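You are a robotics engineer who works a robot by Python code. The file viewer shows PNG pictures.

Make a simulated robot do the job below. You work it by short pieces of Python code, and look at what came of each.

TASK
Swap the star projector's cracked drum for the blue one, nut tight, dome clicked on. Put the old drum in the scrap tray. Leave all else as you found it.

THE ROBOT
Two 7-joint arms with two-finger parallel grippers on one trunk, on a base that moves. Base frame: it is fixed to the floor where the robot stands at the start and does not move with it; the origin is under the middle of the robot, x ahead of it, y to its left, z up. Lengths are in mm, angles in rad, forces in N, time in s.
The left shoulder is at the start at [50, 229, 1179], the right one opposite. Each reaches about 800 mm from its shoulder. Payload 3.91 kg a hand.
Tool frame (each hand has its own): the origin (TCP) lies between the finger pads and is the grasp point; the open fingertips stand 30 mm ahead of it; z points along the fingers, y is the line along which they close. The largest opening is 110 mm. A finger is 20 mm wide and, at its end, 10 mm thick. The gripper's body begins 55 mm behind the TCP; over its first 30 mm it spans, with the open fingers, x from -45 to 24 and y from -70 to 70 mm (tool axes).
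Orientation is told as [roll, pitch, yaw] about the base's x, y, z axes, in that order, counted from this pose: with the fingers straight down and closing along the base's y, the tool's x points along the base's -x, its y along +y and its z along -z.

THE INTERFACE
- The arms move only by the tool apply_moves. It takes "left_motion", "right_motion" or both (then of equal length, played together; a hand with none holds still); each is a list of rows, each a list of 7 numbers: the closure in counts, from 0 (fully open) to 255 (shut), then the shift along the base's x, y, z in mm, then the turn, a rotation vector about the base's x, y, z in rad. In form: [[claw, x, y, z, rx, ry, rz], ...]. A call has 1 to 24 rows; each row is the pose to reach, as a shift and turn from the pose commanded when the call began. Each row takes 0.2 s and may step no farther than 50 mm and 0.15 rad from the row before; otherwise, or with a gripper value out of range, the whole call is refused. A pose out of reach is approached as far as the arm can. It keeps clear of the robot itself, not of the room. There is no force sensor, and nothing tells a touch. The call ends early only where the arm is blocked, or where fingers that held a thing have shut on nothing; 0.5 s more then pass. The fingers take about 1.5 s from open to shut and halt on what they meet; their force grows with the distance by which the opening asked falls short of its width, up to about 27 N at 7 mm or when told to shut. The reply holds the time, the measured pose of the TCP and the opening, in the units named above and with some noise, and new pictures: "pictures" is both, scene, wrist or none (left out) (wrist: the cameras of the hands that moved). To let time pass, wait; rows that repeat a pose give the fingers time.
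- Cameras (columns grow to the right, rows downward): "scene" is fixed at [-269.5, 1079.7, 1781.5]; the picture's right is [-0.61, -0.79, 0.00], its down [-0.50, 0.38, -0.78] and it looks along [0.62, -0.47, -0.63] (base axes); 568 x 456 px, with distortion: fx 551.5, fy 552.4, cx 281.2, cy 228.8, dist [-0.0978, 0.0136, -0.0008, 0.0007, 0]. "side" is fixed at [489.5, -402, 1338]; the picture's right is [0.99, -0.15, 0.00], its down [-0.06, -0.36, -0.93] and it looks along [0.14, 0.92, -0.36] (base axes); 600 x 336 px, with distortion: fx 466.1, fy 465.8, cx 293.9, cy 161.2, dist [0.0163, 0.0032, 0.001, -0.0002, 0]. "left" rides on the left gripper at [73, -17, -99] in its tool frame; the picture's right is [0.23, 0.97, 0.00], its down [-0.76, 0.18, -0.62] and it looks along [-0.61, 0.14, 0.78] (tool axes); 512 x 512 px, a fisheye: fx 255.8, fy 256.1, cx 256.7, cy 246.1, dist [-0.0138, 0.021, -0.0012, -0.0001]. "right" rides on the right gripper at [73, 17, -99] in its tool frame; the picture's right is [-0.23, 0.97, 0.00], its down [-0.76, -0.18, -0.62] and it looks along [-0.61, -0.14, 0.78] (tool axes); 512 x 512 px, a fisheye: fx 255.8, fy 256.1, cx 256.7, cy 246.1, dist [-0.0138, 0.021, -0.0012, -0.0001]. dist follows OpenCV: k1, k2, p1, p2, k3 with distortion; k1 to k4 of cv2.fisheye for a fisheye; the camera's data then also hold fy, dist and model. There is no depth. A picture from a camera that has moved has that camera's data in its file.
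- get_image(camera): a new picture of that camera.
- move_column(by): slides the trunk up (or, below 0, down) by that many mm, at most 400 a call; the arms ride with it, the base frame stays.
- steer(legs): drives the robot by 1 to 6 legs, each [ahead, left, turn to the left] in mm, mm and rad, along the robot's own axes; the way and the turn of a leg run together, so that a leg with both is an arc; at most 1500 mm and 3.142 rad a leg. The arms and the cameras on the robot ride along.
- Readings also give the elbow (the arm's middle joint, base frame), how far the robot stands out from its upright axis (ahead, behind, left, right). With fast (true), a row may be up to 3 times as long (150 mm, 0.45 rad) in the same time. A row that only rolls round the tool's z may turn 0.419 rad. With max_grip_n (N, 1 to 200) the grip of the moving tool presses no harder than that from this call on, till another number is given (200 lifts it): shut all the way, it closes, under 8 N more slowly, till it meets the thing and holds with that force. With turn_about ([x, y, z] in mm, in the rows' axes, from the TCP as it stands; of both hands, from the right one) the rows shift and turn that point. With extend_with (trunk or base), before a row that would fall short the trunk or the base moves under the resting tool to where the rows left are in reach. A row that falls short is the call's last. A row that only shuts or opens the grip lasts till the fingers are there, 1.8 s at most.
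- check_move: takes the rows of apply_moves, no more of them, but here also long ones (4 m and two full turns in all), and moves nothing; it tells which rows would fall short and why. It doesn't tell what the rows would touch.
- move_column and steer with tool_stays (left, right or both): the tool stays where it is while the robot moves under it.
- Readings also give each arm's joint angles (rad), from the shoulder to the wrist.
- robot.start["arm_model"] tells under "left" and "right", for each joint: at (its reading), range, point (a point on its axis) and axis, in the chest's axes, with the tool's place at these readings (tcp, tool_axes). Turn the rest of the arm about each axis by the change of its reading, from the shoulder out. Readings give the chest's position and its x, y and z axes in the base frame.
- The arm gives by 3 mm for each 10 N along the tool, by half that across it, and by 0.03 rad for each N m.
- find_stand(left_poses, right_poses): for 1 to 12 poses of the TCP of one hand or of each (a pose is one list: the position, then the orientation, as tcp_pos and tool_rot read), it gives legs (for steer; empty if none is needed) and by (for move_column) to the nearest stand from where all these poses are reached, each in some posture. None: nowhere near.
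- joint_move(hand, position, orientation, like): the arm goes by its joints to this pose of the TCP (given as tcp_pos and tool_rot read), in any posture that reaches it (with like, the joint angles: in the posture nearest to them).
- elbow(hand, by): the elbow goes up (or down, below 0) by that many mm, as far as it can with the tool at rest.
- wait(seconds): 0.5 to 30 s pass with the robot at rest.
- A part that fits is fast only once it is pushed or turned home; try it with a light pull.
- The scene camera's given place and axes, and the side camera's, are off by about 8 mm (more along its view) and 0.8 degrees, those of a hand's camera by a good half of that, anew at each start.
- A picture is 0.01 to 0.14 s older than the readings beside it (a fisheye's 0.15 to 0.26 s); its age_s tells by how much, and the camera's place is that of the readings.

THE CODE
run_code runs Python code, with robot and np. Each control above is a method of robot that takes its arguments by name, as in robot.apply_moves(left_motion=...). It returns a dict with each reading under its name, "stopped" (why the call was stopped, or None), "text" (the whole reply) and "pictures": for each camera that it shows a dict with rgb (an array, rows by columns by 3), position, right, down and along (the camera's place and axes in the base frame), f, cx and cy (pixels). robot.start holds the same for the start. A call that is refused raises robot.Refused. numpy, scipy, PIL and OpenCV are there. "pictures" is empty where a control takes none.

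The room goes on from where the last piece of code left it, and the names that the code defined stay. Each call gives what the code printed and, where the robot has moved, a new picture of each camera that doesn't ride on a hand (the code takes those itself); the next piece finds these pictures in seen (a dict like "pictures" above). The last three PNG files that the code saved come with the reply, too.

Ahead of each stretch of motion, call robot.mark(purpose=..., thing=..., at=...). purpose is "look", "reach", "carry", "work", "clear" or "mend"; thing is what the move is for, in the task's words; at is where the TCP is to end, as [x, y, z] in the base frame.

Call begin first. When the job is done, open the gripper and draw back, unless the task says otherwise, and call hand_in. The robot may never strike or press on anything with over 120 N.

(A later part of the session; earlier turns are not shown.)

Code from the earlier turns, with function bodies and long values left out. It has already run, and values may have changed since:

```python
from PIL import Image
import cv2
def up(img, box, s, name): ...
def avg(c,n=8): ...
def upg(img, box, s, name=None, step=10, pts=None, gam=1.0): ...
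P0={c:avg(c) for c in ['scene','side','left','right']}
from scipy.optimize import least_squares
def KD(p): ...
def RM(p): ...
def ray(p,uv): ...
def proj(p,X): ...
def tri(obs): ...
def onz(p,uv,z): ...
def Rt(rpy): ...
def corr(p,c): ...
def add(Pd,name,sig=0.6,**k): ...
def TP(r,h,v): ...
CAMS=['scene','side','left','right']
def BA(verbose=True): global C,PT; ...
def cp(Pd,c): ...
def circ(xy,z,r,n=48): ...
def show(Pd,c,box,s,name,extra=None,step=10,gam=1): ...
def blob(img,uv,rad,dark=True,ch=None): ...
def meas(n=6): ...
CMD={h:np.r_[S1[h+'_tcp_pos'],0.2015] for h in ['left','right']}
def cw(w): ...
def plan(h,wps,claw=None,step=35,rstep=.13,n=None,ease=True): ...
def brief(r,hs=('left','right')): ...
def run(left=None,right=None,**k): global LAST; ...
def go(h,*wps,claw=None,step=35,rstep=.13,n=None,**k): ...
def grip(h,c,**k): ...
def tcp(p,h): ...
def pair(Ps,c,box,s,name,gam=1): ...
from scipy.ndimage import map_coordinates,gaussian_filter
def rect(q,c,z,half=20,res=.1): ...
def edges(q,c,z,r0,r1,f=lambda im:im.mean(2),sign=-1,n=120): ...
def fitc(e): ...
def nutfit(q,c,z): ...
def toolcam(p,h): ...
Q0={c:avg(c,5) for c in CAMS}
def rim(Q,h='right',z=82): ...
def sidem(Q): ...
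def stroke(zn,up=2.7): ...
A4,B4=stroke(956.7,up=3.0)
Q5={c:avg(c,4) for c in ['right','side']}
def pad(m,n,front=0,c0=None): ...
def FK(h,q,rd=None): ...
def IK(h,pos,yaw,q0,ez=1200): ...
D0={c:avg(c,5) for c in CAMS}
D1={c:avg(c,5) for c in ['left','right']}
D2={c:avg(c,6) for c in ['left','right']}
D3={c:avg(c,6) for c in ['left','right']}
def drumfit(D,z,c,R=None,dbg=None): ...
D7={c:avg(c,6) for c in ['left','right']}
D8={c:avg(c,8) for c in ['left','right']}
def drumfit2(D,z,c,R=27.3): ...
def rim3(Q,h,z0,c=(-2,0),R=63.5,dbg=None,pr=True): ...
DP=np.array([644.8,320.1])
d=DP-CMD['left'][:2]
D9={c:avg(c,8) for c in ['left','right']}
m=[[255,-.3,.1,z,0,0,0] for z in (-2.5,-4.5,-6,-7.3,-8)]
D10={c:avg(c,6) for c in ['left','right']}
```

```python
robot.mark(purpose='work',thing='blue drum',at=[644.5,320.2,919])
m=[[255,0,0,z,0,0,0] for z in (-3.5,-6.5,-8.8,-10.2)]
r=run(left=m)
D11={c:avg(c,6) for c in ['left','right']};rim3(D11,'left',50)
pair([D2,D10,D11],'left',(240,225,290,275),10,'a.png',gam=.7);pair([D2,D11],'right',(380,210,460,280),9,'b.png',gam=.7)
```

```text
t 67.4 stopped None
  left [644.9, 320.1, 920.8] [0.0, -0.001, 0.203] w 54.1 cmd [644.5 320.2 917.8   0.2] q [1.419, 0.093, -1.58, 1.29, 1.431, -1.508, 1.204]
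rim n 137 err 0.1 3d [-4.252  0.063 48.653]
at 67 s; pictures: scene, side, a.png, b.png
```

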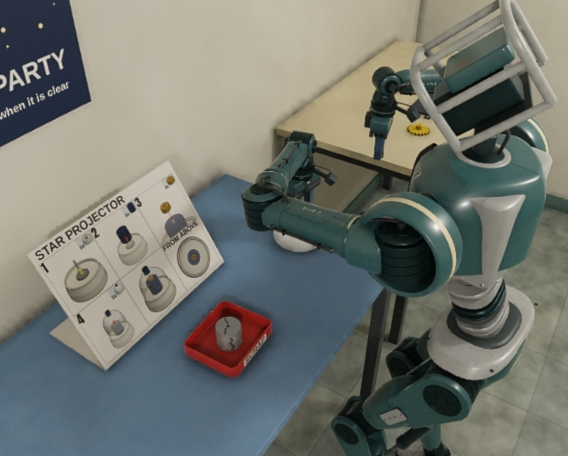

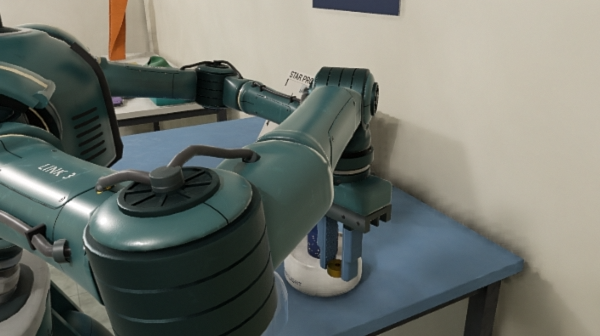

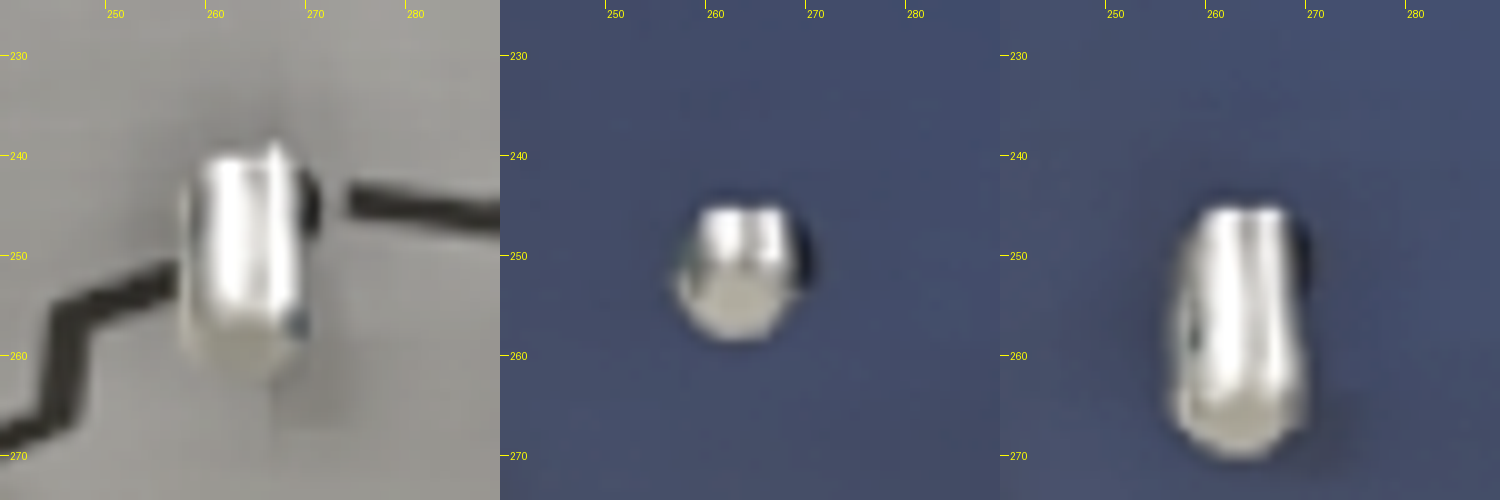

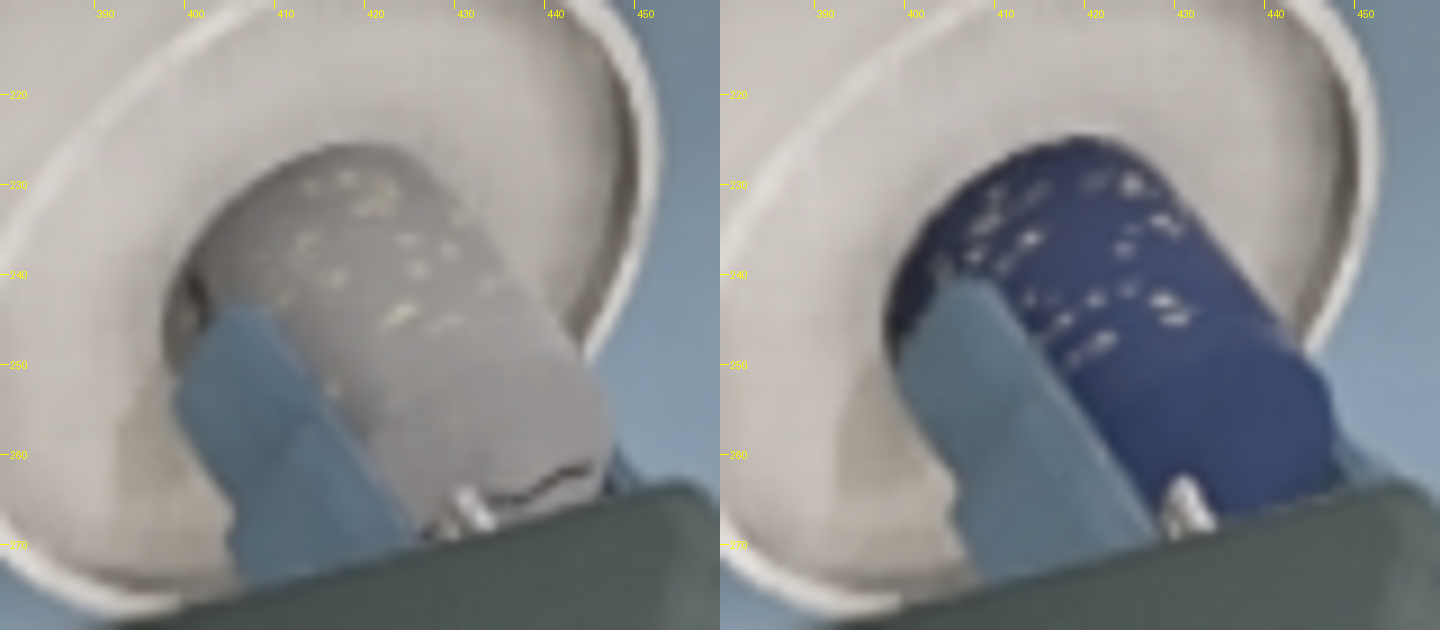

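```python
for D,z in ((Q0,82),(A4,86),(B4,88),(Q5,90)): rim3(D,'right',z)
robot.mark(purpose='clear',thing='blue drum',at=[510,600,1050])
run(left=[[cw(76),0,0,2,0,0,0]],max_grip_n=200)
ml=plan('left',[[644.5,320.2,975,.2015],[635,345,1005,.2015],[510,600,1050,.2015]],step=36)
mr=plan('right',[[642,295,1000,1.02],[646.5,321.3,982,1.06]],step=38)
dz=969-CMD['right'][2]
mr+=[mr[-1][:3]+[dz+k]+mr[-1][4:] for k in (4,0,0)]
mr=pad(mr,0,front=5);ml=pad(ml,len(mr))
print(len(ml),[round(float(np.hypot(*((CMD['left'][:2]+a[1:3])-(CMD['right'][:2]+b[1:3]))))) for a,b in zip(ml,mr)])
ck=robot.check_move(left_motion=ml,right_motion=mr)['text'];print(ck)
assert ck.startswith('every')
robot.mark(purpose='carry',thing='nut',at=[646.5,321.3,958])
r=run(left=ml,right=mr)
N0={c:avg(c,6) for c in CAMS};rim3(N0,'right',98,dbg='a.png');print(nutfit(toolcam(N0['right'],'right'),(0,0),22));sidem(N0)
pair([Q5,N0],'side',(295,185,355,265),11,'b.png',gam=.7);upg(N0['left']['rgb'],(0,90,150,270),6,'c.png')
```

```text
rim n 135 err 0.15 3d [-1.589 -0.065 82.483]
rim n 138 err 0.15 3d [-0.912 -0.229 86.045]
rim n 132 err 0.15 3d [-0.759 -0.599 87.957]
rim n 137 err 0.15 3d [-1.331 -0.679 88.612]
t 68.1 stopped None
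  left [644.7, 319.8, 919.1] [0.001, 0.001, 0.203] w 76.0 cmd [644.5 320.2 919.8   0.2] q [1.417, 0.093, -1.581, 1.292, 1.429, -1.506, 1.204]
15 [253, 261, 284, 314, 345, 340, 337, 335, 334, 335, 337, 310, 310, 310, 310]
every row is in reach
t 71.4 stopped None
  left [512.3, 601.4, 1049.8] [0.001, -0.001, 0.203] w 76.0 cmd [ 510.   600.  1050.     0.2] q [1.555, 1.072, -1.367, 1.995, 1.642, -1.749, 0.93]
  right [648.0, 322.2, 969.5] [0.002, -0.002, 1.058] w 24.5 cmd [646.5  321.3  969.     1.06] q [1.569, 0.302, -1.642, 1.473, -1.564, 1.497, -2.827]
rim n 128 err 0.15 3d [-0.074  0.031 98.062]
(array([ 0.161,  0.354, 12.757]), np.float64(0.11974065857576832), np.float64(0.16001300986735795), np.float64(0.05819216624303765))
side hole [318.822 221.087] drum bottom 258.61 rim 266.62 foot 295.58 left 283.63
at 71 s; pictures: scene, side, a.png, b.png, c.png
```

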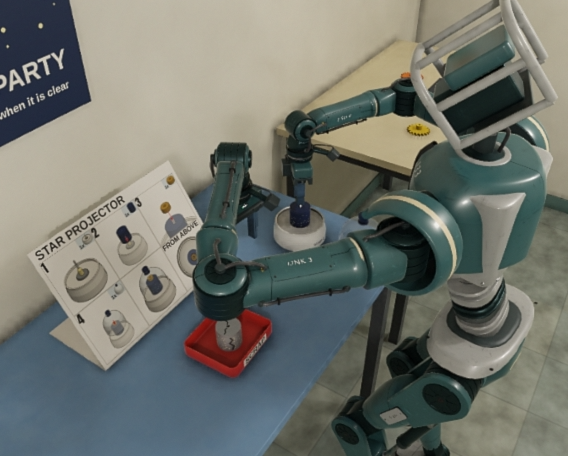

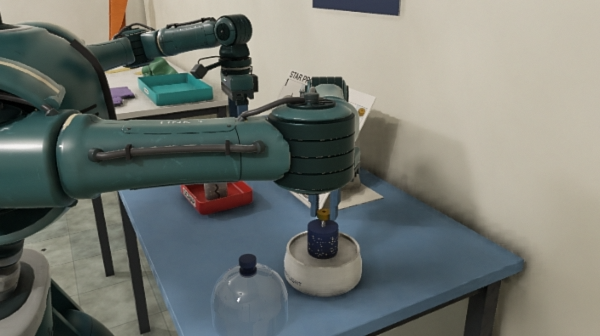

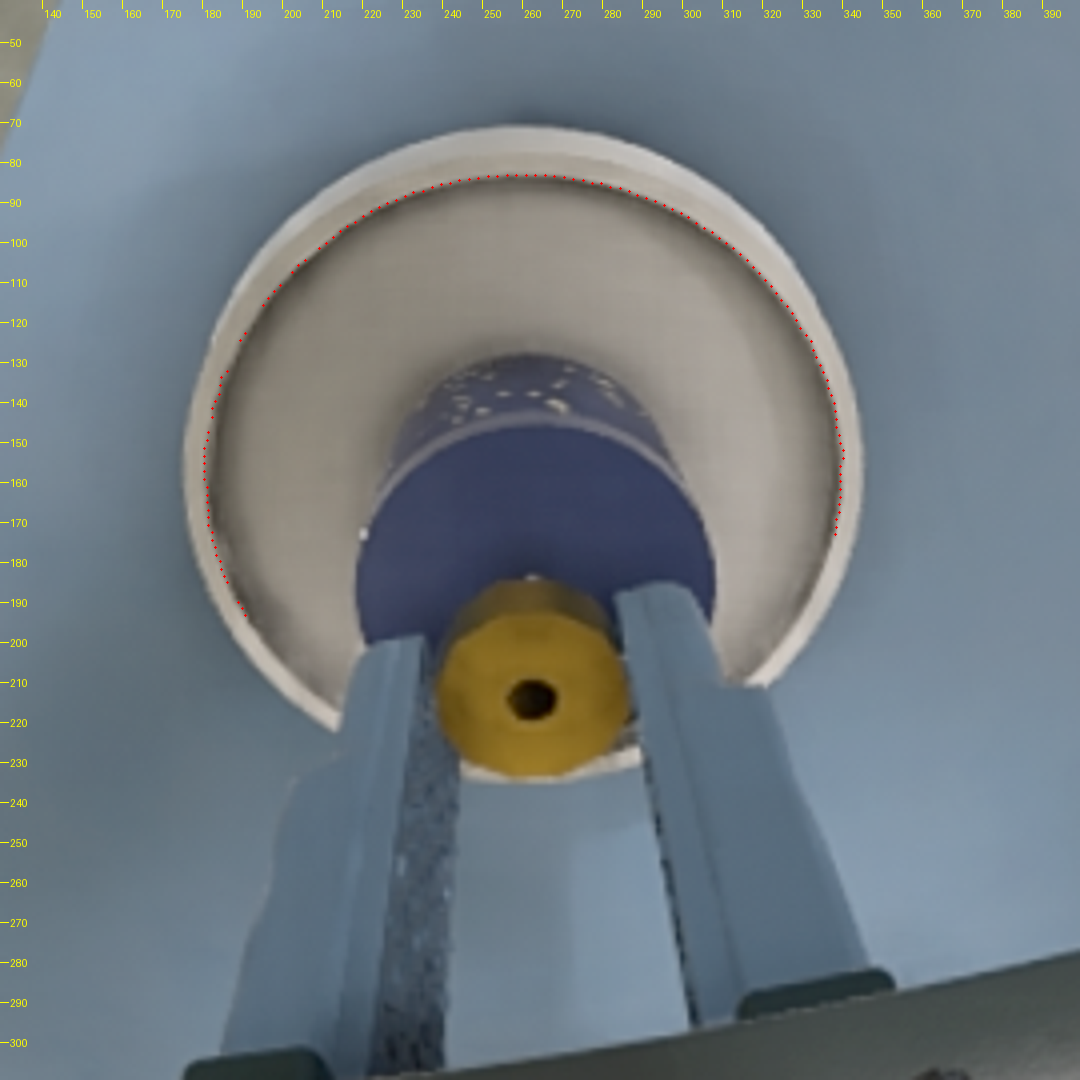

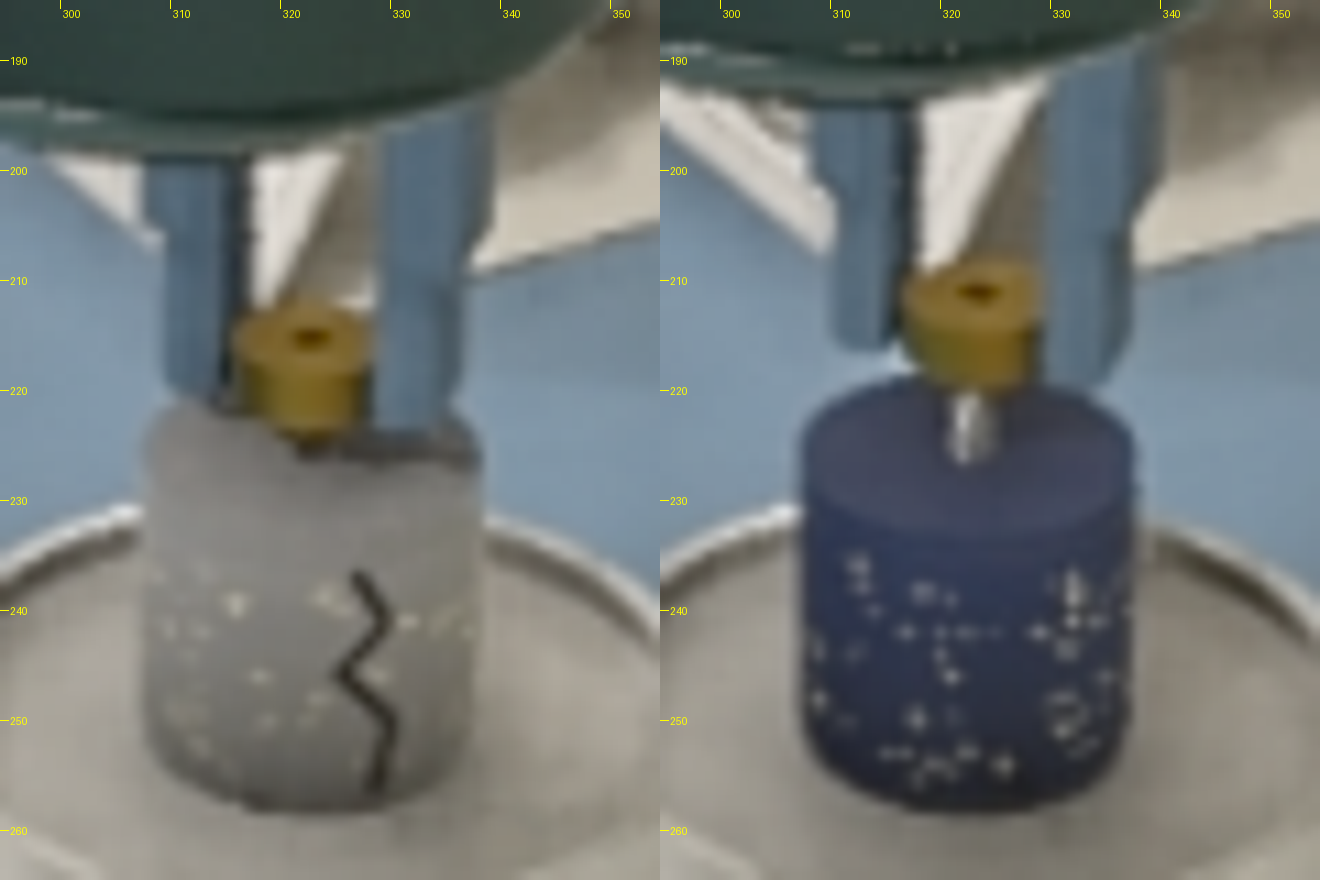

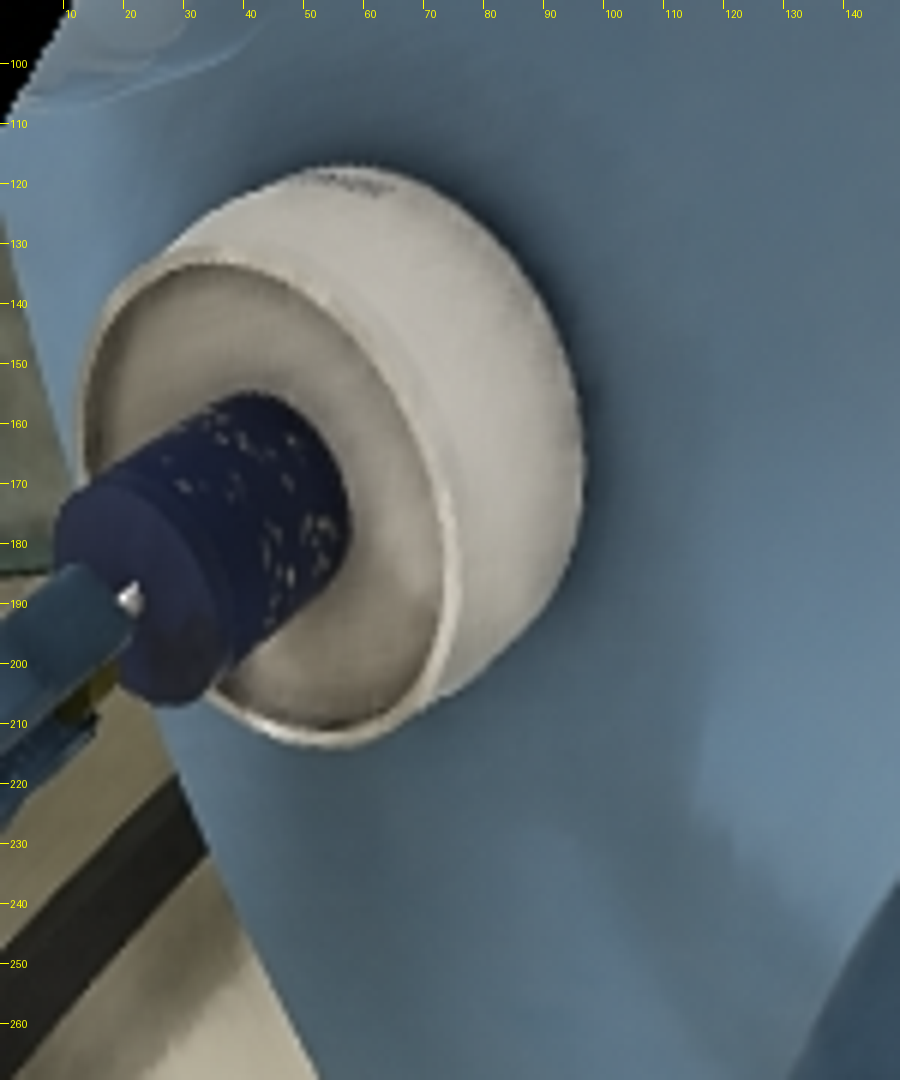

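```python
m=[[255,-.88,-.54,z,0,0,0] for z in (-1,-3.5,-6,-8,-9.5,-10)]
r=run(right=m)
N1={c:avg(c,6) for c in ['right','side']};rim3(N1,'right',88);print(nutfit(toolcam(N1['right'],'right'),(0,0),22));sidem(N1)
pair([B4,N1],'side',(295,185,355,265),11,'b.png',gam=.7);pair([A4,B4,N1],'right',(235,180,295,240),8,'c.png',gam=.6)
```

```text
t 72.8 stopped None
  right [646.1, 321.0, 965.3] [-0.002, -0.005, 1.06] w 24.5 cmd [645.62 320.76 959.     1.06] q [1.562, 0.305, -1.646, 1.484, -1.573, 1.489, -2.82]
rim n 132 err 0.11 3d [-2.149 -0.953 94.151]
(array([ 0.225,  0.389, 12.711]), np.float64(0.09573866026358946), np.float64(0.14495982848535455), np.float64(0.07105300353139044))
side hole [327.596 218.473] drum bottom 258.6 rim 266.75 foot 295.62 left 283.62
at 73 s; pictures: scene, side, b.png, c.png
```

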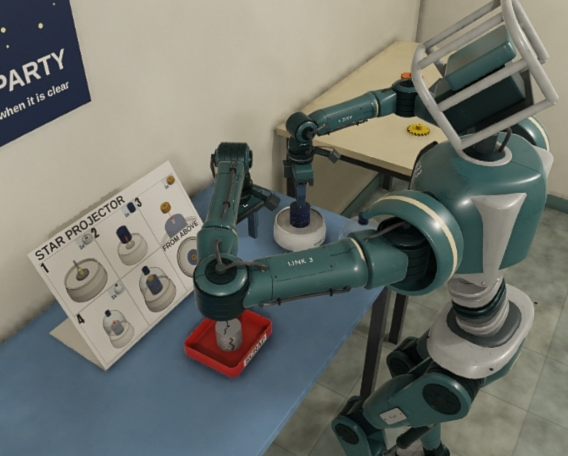

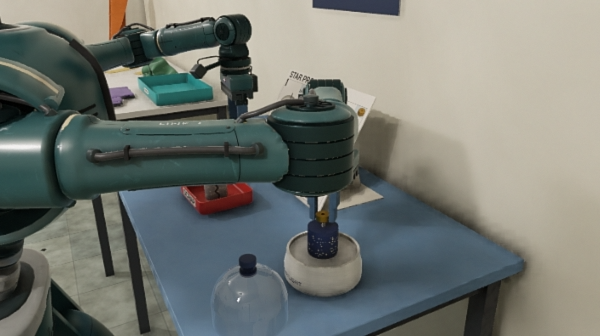

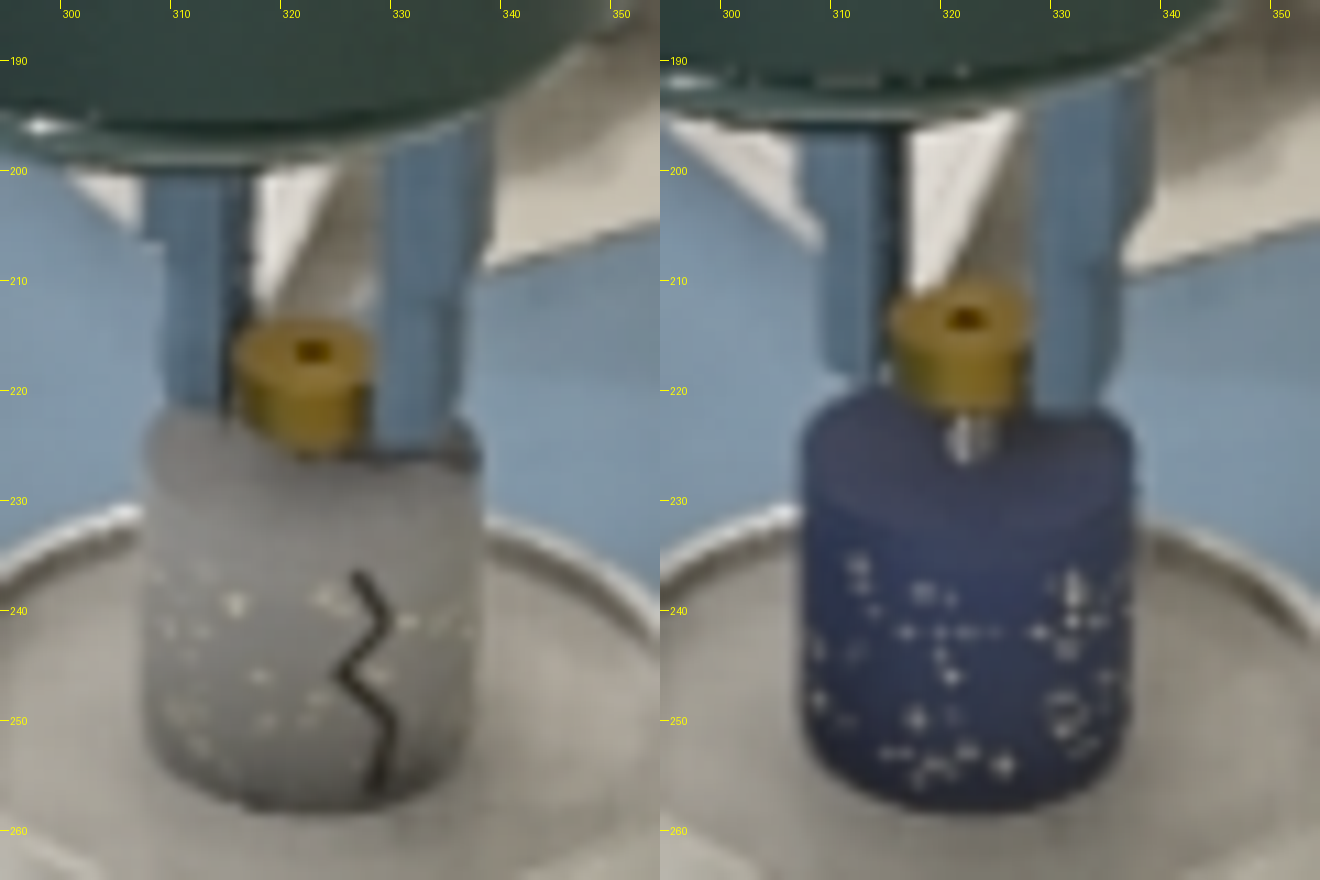

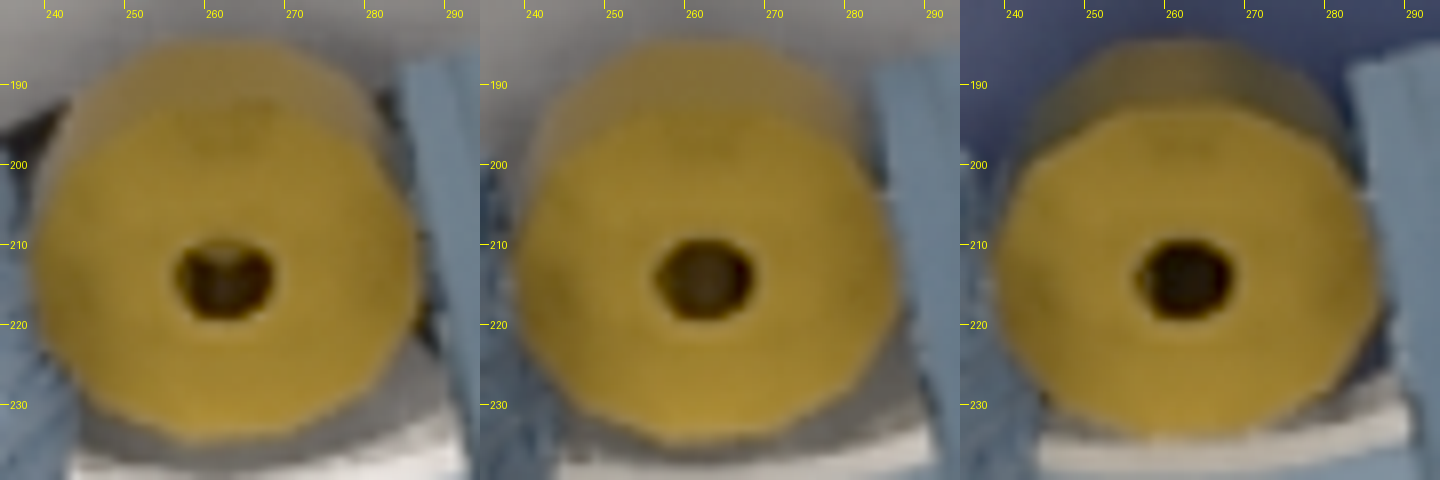

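```python
robot.mark(purpose='mend',thing='nut',at=[646.2,321.2,958])
m=[[255,0,0,5,0,0,0],[255,.3,.2,7,0,0,0],[255,.6,.45,6.8,0,0,0],[255,.6,.45,6.2,0,0,0]]
r=run(right=m)
N2={c:avg(c,6) for c in ['right','side']};rim3(N2,'right',94);print(blob(N2['side']['rgb'],(322.6,213.3),2.5,ch=0),blob(N1['side']['rgb'],(322.6,213.3),2.5,ch=0),blob(N0['side']['rgb'],(323.3,211),2.5,ch=0))
```

```text
t 74.0 stopped None
  right [647.4, 321.5, 964.6] [0.004, 0.0, 1.06] w 24.5 cmd [646.22 321.21 965.2    1.06] q [1.56, 0.302, -1.646, 1.478, -1.571, 1.491, -2.824]
rim n 135 err 0.14 3d [-1.378 -1.025 93.496]
[322.759 213.942] [322.37  213.571] [323.466 211.129]
at 74 s; pictures: scene, side
```

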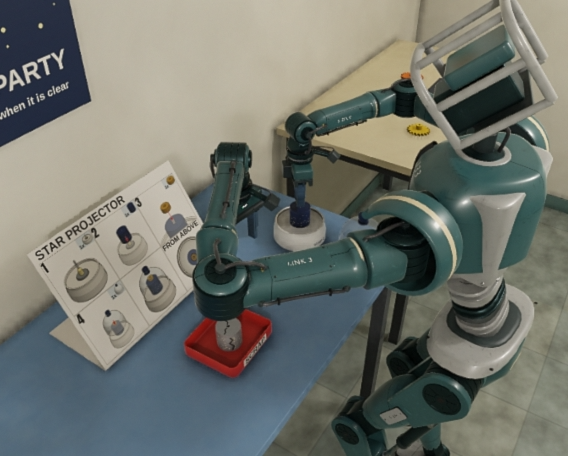

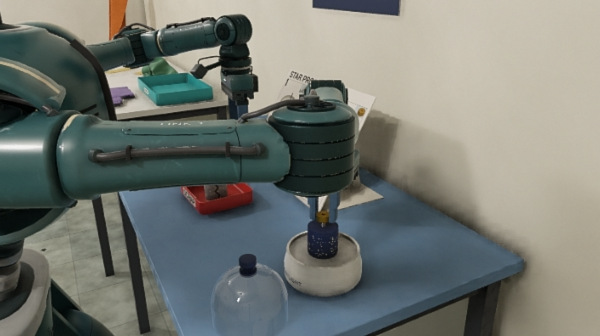

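```python
robot.mark(purpose='carry',thing='nut',at=[646.5,321.3,958])
m=[[255,.25,.05,z,0,0,0] for z in (-1.5,-3.2,-4.5)]
r=run(right=m)
N3={c:avg(c,5) for c in ['right','side']};P=rim3(N3,'right',90)
if P[2]<91.3:
    r=run(right=[[255,0,0,z,0,0,0] for z in (-2,-3.6,-4.7)])
    N3={c:avg(c,5) for c in ['right','side']};P=rim3(N3,'right',87)
sidem(N3)
pair([B4,N3],'side',(295,185,355,265),11,'b.png',gam=.7);pair([A4,B4,N3],'right',(235,180,295,240),8,'c.png',gam=.6)
```

```text
t 74.8 stopped None
  right [647.2, 321.5, 961.9] [0.002, -0.003, 1.059] w 24.5 cmd [646.47 321.26 960.7    1.06] q [1.555, 0.305, -1.649, 1.482, -1.578, 1.482, -2.822]
rim n 135 err 0.11 3d [-1.039 -0.872 90.964]
t 75.6 stopped None
  right [648.2, 321.5, 959.3] [0.002, -0.005, 1.059] w 24.5 cmd [646.47 321.26 956.     1.06] q [1.55, 0.305, -1.653, 1.48, -1.583, 1.475, -2.822]
rim n 138 err 0.11 3d [-0.909 -0.6   86.953]
side hole [323.059 217.024] drum bottom 258.61 rim 266.64 foot 295.59 left 283.62
at 76 s; pictures: scene, side, b.png, c.png
```

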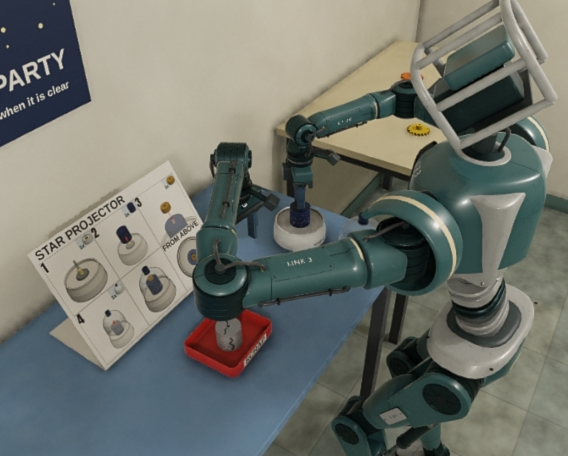

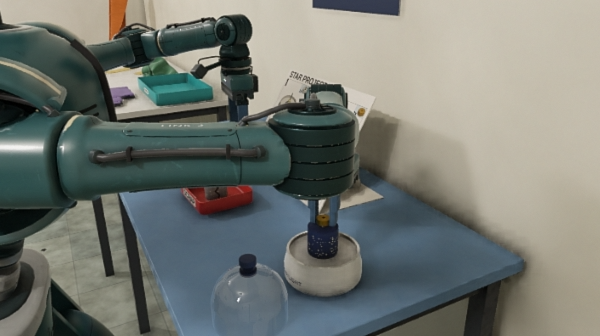

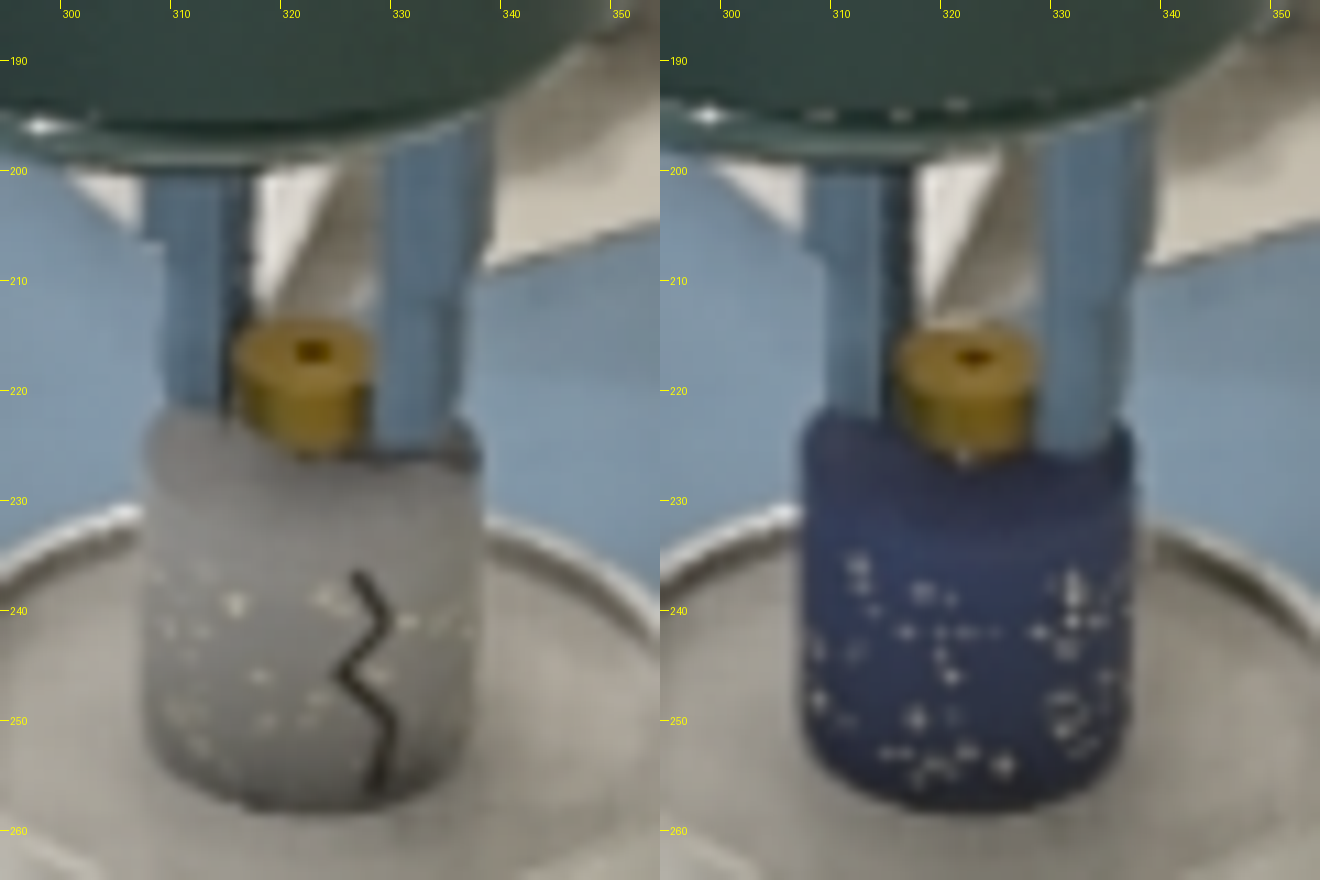

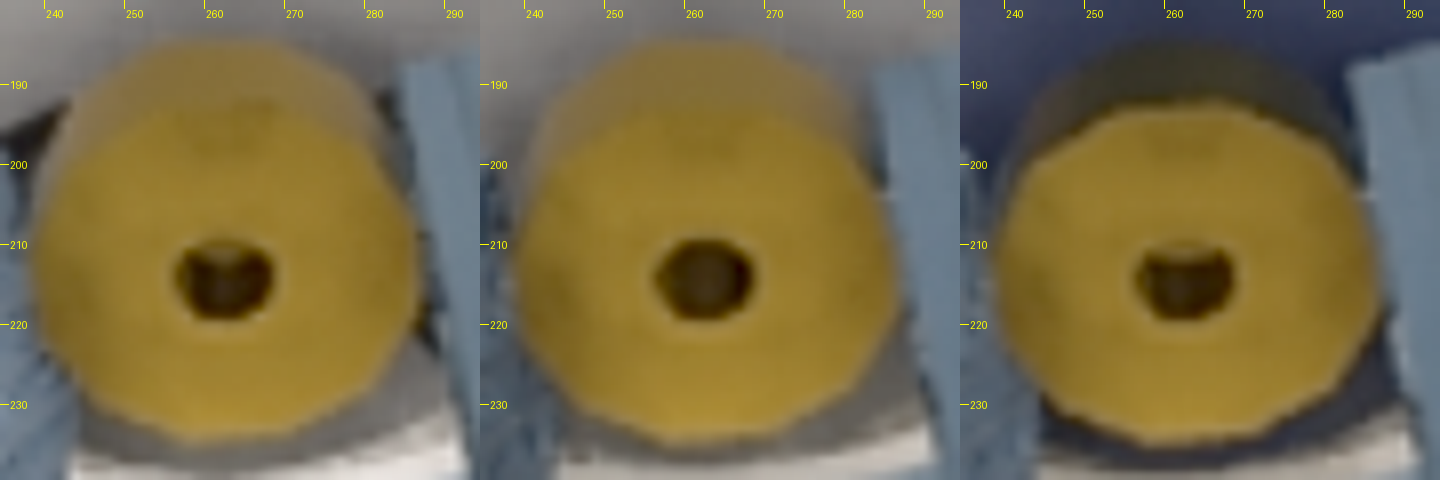

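```python
robot.mark(purpose='work',thing='nut',at=[646.3,321.4,955.5])
r=go('right',[646.3,321.4,955.5,-4.70],rstep=.415,fast=True)
N4={c:avg(c,5) for c in ['right','side']};P=rim3(N4,'right',86);sidem(N4)
pair([N3,N4],'side',(280,200,365,300),9,'b.png',gam=.7);pair([Q0,N3,N4],'right',(235,180,295,240),8,'c.png',gam=.6)
```

```text
t 79.0 stopped None
  right [646.5, 321.3, 956.6] [0.0, -0.002, 1.579] w 24.4 cmd [646.3 321.4 955.5  -4.7] q [1.534, 0.304, -1.623, 1.478, -1.599, 1.503, 2.941]
rim n 133 err 0.15 3d [-0.93  -0.37  85.214]
side hole [322.806 217.541] drum bottom 258.61 rim 266.63 foot 295.66 left 283.62
at 79 s; pictures: scene, side, b.png, c.png
```

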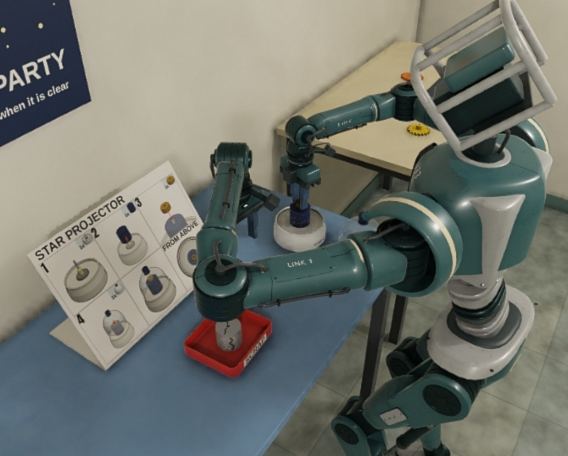

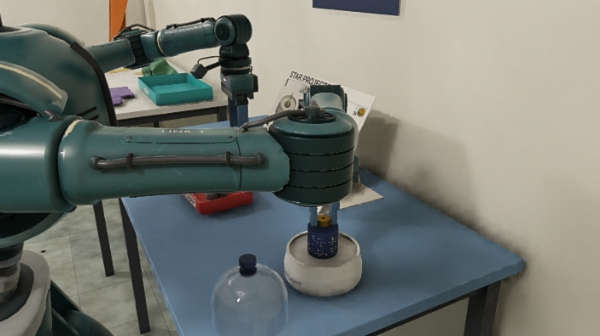

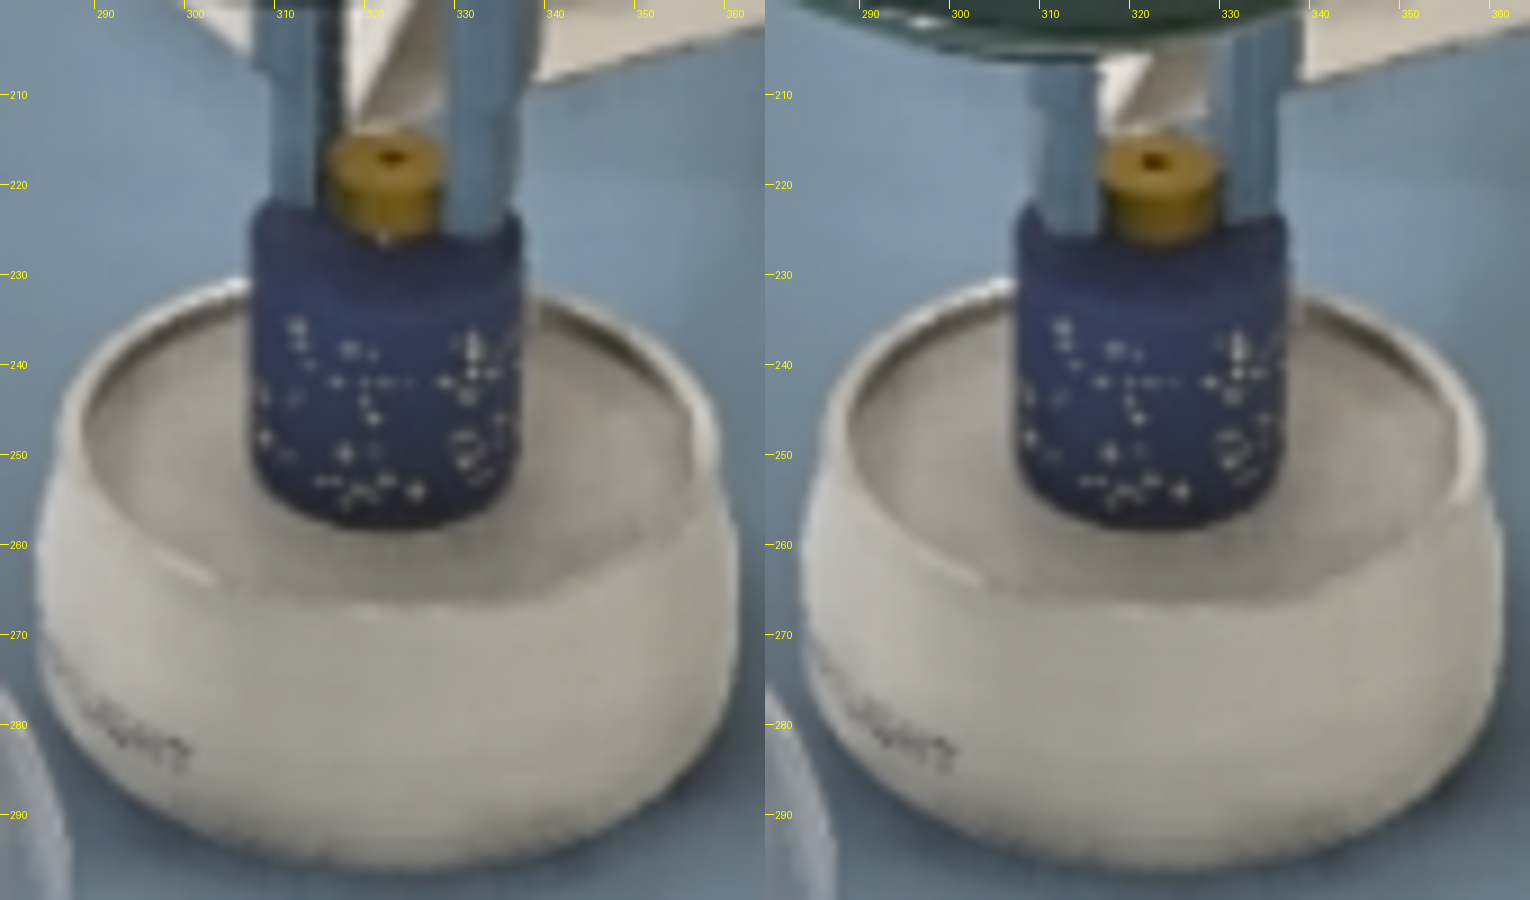

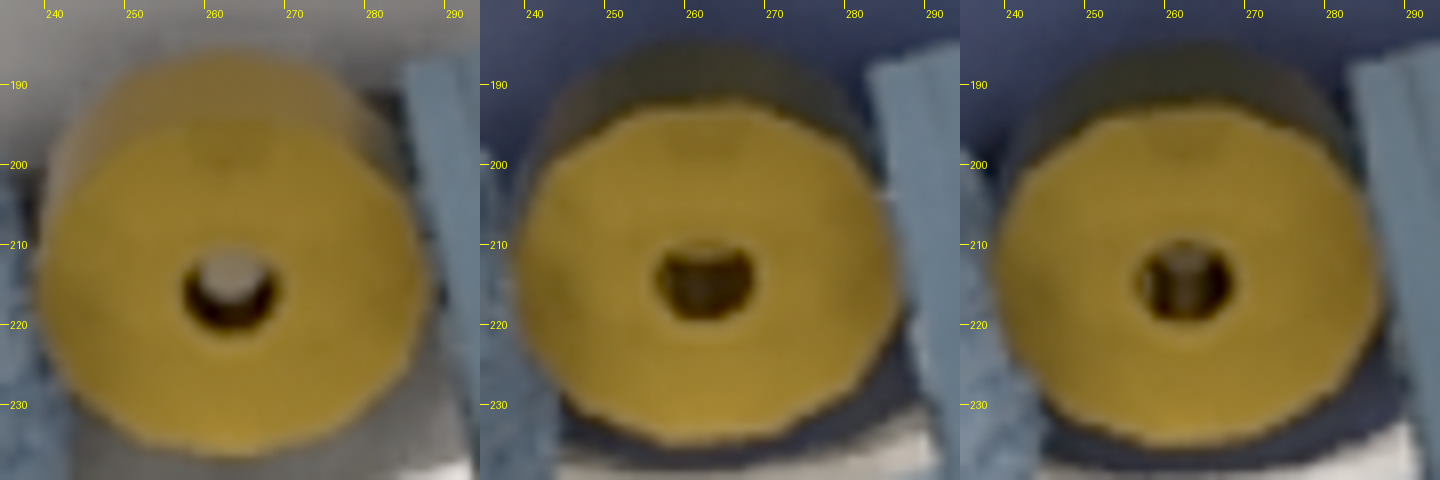

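```python
def regrip(zn,y0=1.06):
    robot.mark(purpose='reach',thing='nut',at=[646.5,321.3,zn])
    dz=zn-CMD['right'][2];n=int(np.ceil((y0-CMD['right'][3])/.415))
    m=[[cw(35),0,0,dz,0,0,0]]+[[cw(35),0,0,dz,0,0,float(a)] for a in np.linspace(0,y0-CMD['right'][3],n+1)[1:]]
    d=np.array([646.5,321.3])-CMD['right'][:2];m[-1][1:3]=[float(v) for v in d];m.append([255]+m[-1][1:])
    run(right=m,fast=True)
    return look()
def look(z=85):
    A={c:avg(c,4) for c in ['right','side','left']}
    print(nutfit(toolcam(A['right'],'right'),(0,0),22));rim3(A,'right',z);sidem(A);return A
T1=regrip(956.3)
robot.mark(purpose='work',thing='nut',at=[646.3,321.4,954.8])
r=go('right',[646.3,321.4,954.8,-4.70],rstep=.415,fast=True)
T2=look()
pair([T1,T2],'side',(280,200,365,300),9,'b.png',gam=.7);pair([Q0,T1,T2],'right',(235,180,295,240),8,'c.png',gam=.6)
```

```text
t 82.7 stopped None
  right [648.0, 323.0, 956.6] [0.002, -0.003, 1.062] w 25.0 cmd [646.5  321.3  956.3    1.06] q [1.538, 0.304, -1.639, 1.477, -1.592, 1.487, -2.826]
(array([-0.387,  0.318, 12.866]), np.float64(0.08600549628325371), np.float64(0.08576602584736787), np.float64(0.06511135222128178))
rim n 138 err 0.15 3d [-0.999 -0.516 84.908]
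side hole [322.93  217.535] drum bottom 258.62 rim 266.78 foot 295.62 left 283.61
t 85.9 stopped None
  right [646.5, 322.4, 955.7] [0.002, -0.002, 1.583] w 25.0 cmd [646.3 321.4 954.8  -4.7] q [1.508, 0.304, -1.611, 1.473, -1.621, 1.504, 2.934]
(array([-0.451,  0.328, 12.841]), np.float64(0.09835981524328297), np.float64(0.09823244667525799), np.float64(0.06385518139100113))
rim n 133 err 0.15 3d [-1.089 -0.444 84.238]
side hole [322.835 218.062] drum bottom 258.55 rim 266.54 foot 295.6 left 283.61
at 86 s; pictures: scene, side, b.png, c.png
```

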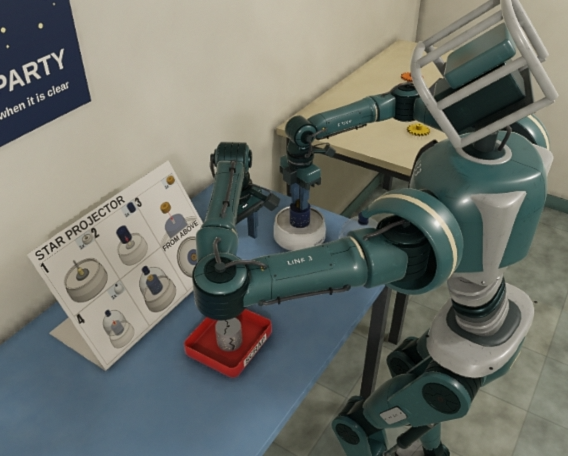

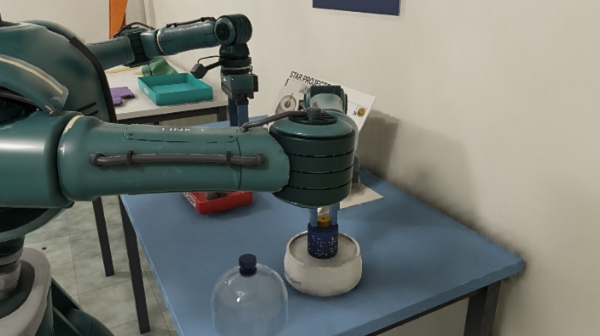

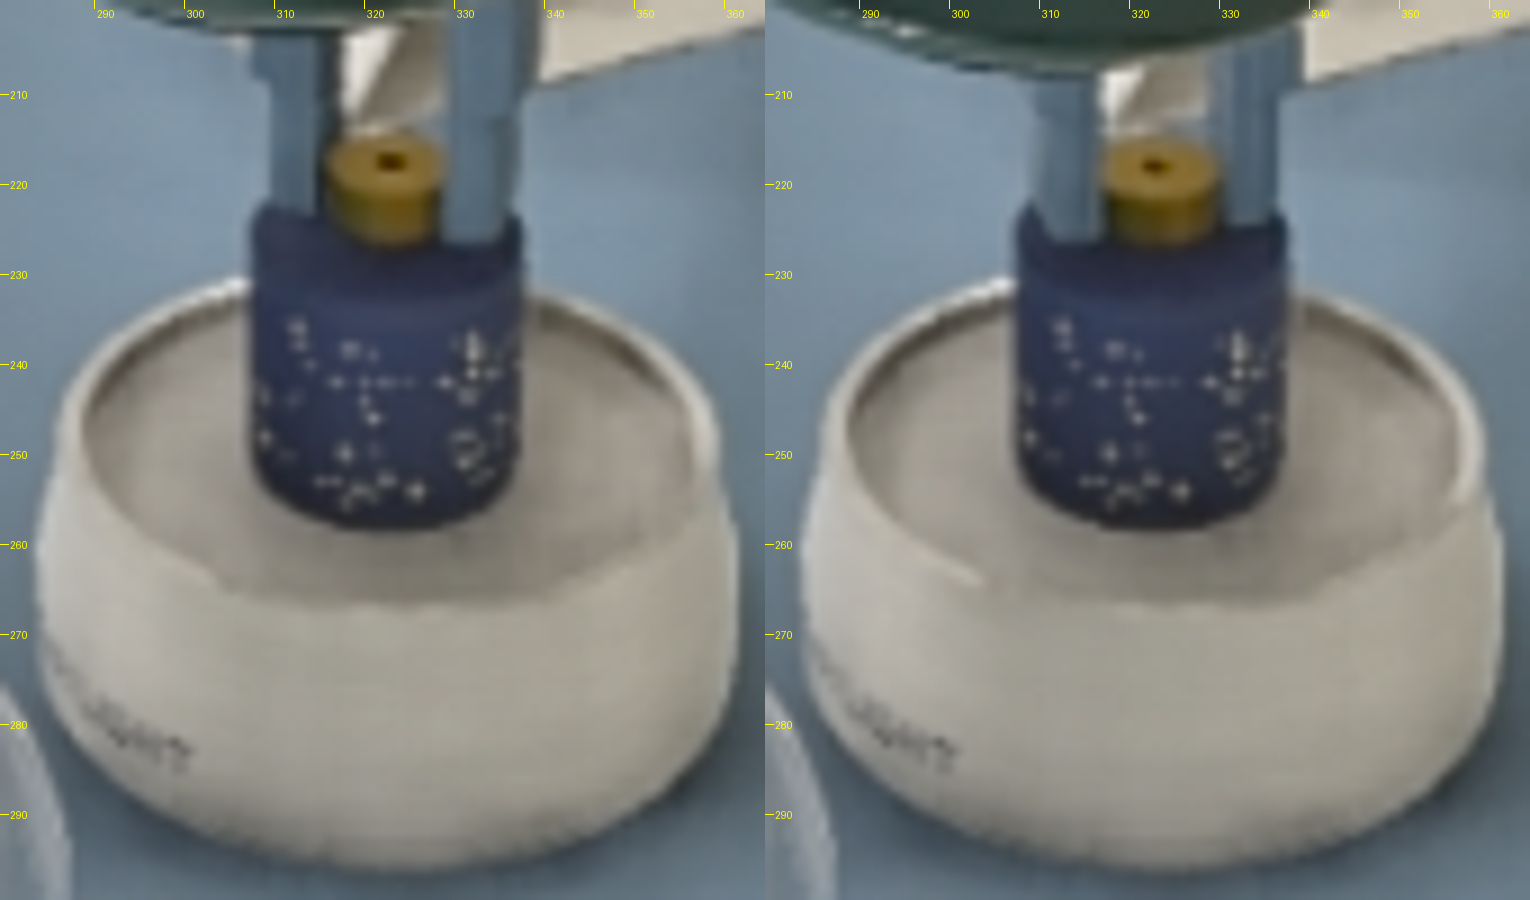

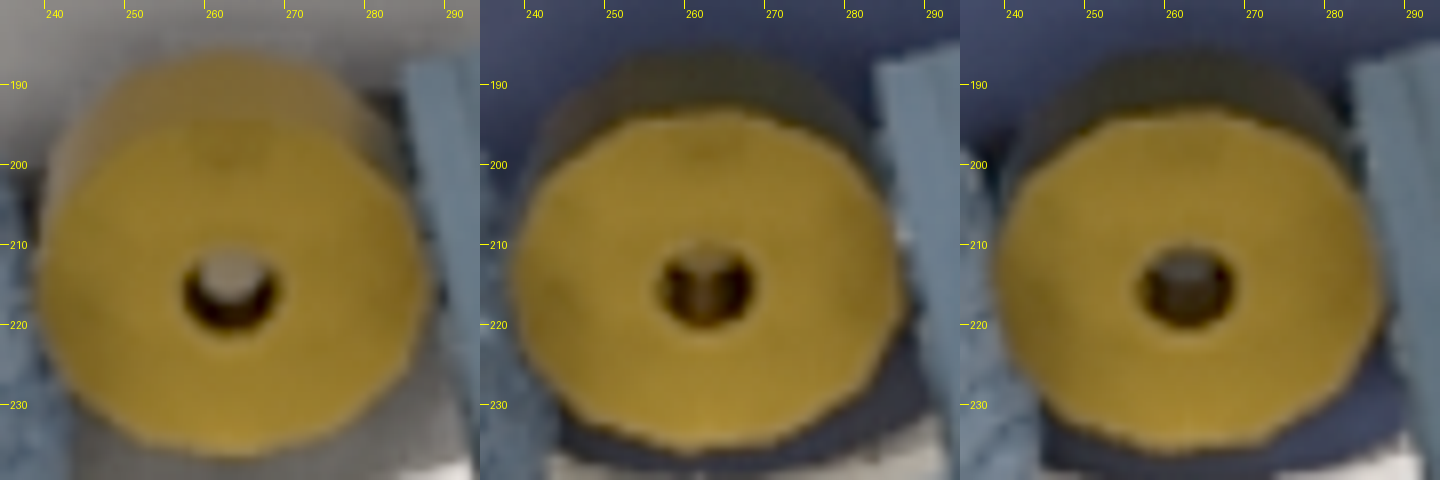

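```python
def strip(Q,c='side',r=73,z0=829,z1=846,a0=3.2,a1=4.3):
    q=cp(Q,c);A,Z=np.meshgrid(np.arange(a0,a1,.005),np.arange(z0,z1,.5))
    uv=proj(q,np.c_[647.8+r*np.cos(A.ravel()),321+r*np.sin(A.ravel()),Z.ravel()]).reshape(*A.shape,2).astype(np.float32)
    return cv2.remap(q['rgb'],uv[...,0],uv[...,1],cv2.INTER_CUBIC)
def baserot(Q):
    def prof(Q):
        g=strip(Q).astype(np.float32).mean(2);return g/gaussian_filter(g,12)-1
    a=prof(P0)[:,75:165];s=cv2.matchTemplate(prof(Q),a,cv2.TM_CCOEFF_NORMED)[0]
    print('base turned deg',round(float(np.degrees((s.argmax()-75)*.005)),1),'score',round(float(s.max()),2))
Image.fromarray(np.vstack([strip(P0)[::-1],strip(T2)[::-1]])).resize((880,272)).save('a.png');baserot(T2)
T3=regrip(955.3)
robot.mark(purpose='work',thing='nut',at=[646.3,321.4,954.1])
r=go('right',[646.3,321.4,954.3,-3.65],rstep=.4,fast=True)
T4=look(83);baserot(T4)
pair([T3,T4],'side',(280,200,365,300),9,'b.png',gam=.7);pair([Q0,T3,T4],'right',(235,180,295,240),8,'c.png',gam=.6)
```

```text
base turned deg 0.0 score 0.98
t 89.8 stopped None
  right [646.9, 319.2, 957.0] [0.004, -0.002, 1.06] w 23.5 cmd [646.5  321.3  955.3    1.06] q [1.529, 0.309, -1.639, 1.482, -1.602, 1.482, -2.822]
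(array([-1.928,  0.329, 12.818]), np.float64(0.13760740325657217), np.float64(0.14964517959480306), np.float64(0.05589649891078597))
rim n 138 err 0.14 3d [-2.415 -0.479 83.966]
side hole [322.96  218.035] drum bottom 258.59 rim 266.67 foot 295.6 left 283.6
t 92.6 stopped None
  right [647.2, 320.6, 955.6] [0.003, 0.0, 2.632] w 23.2 cmd [646.3  321.4  954.3   -3.65] q [1.527, 0.305, -1.621, 1.48, -1.606, 1.506, 1.89]
(array([-1.866,  0.372, 12.83 ]), np.float64(0.16872620244612868), np.float64(0.13647272059295604), np.float64(0.06409300717741935))
rim n 131 err 0.15 3d [-2.616 -0.473 83.197]
side hole [327.85  217.437] drum bottom 258.57 rim 266.71 foot 295.72 left 283.6
base turned deg 0.0 score 0.98
at 93 s; pictures: scene, side, a.png, b.png, c.png
```

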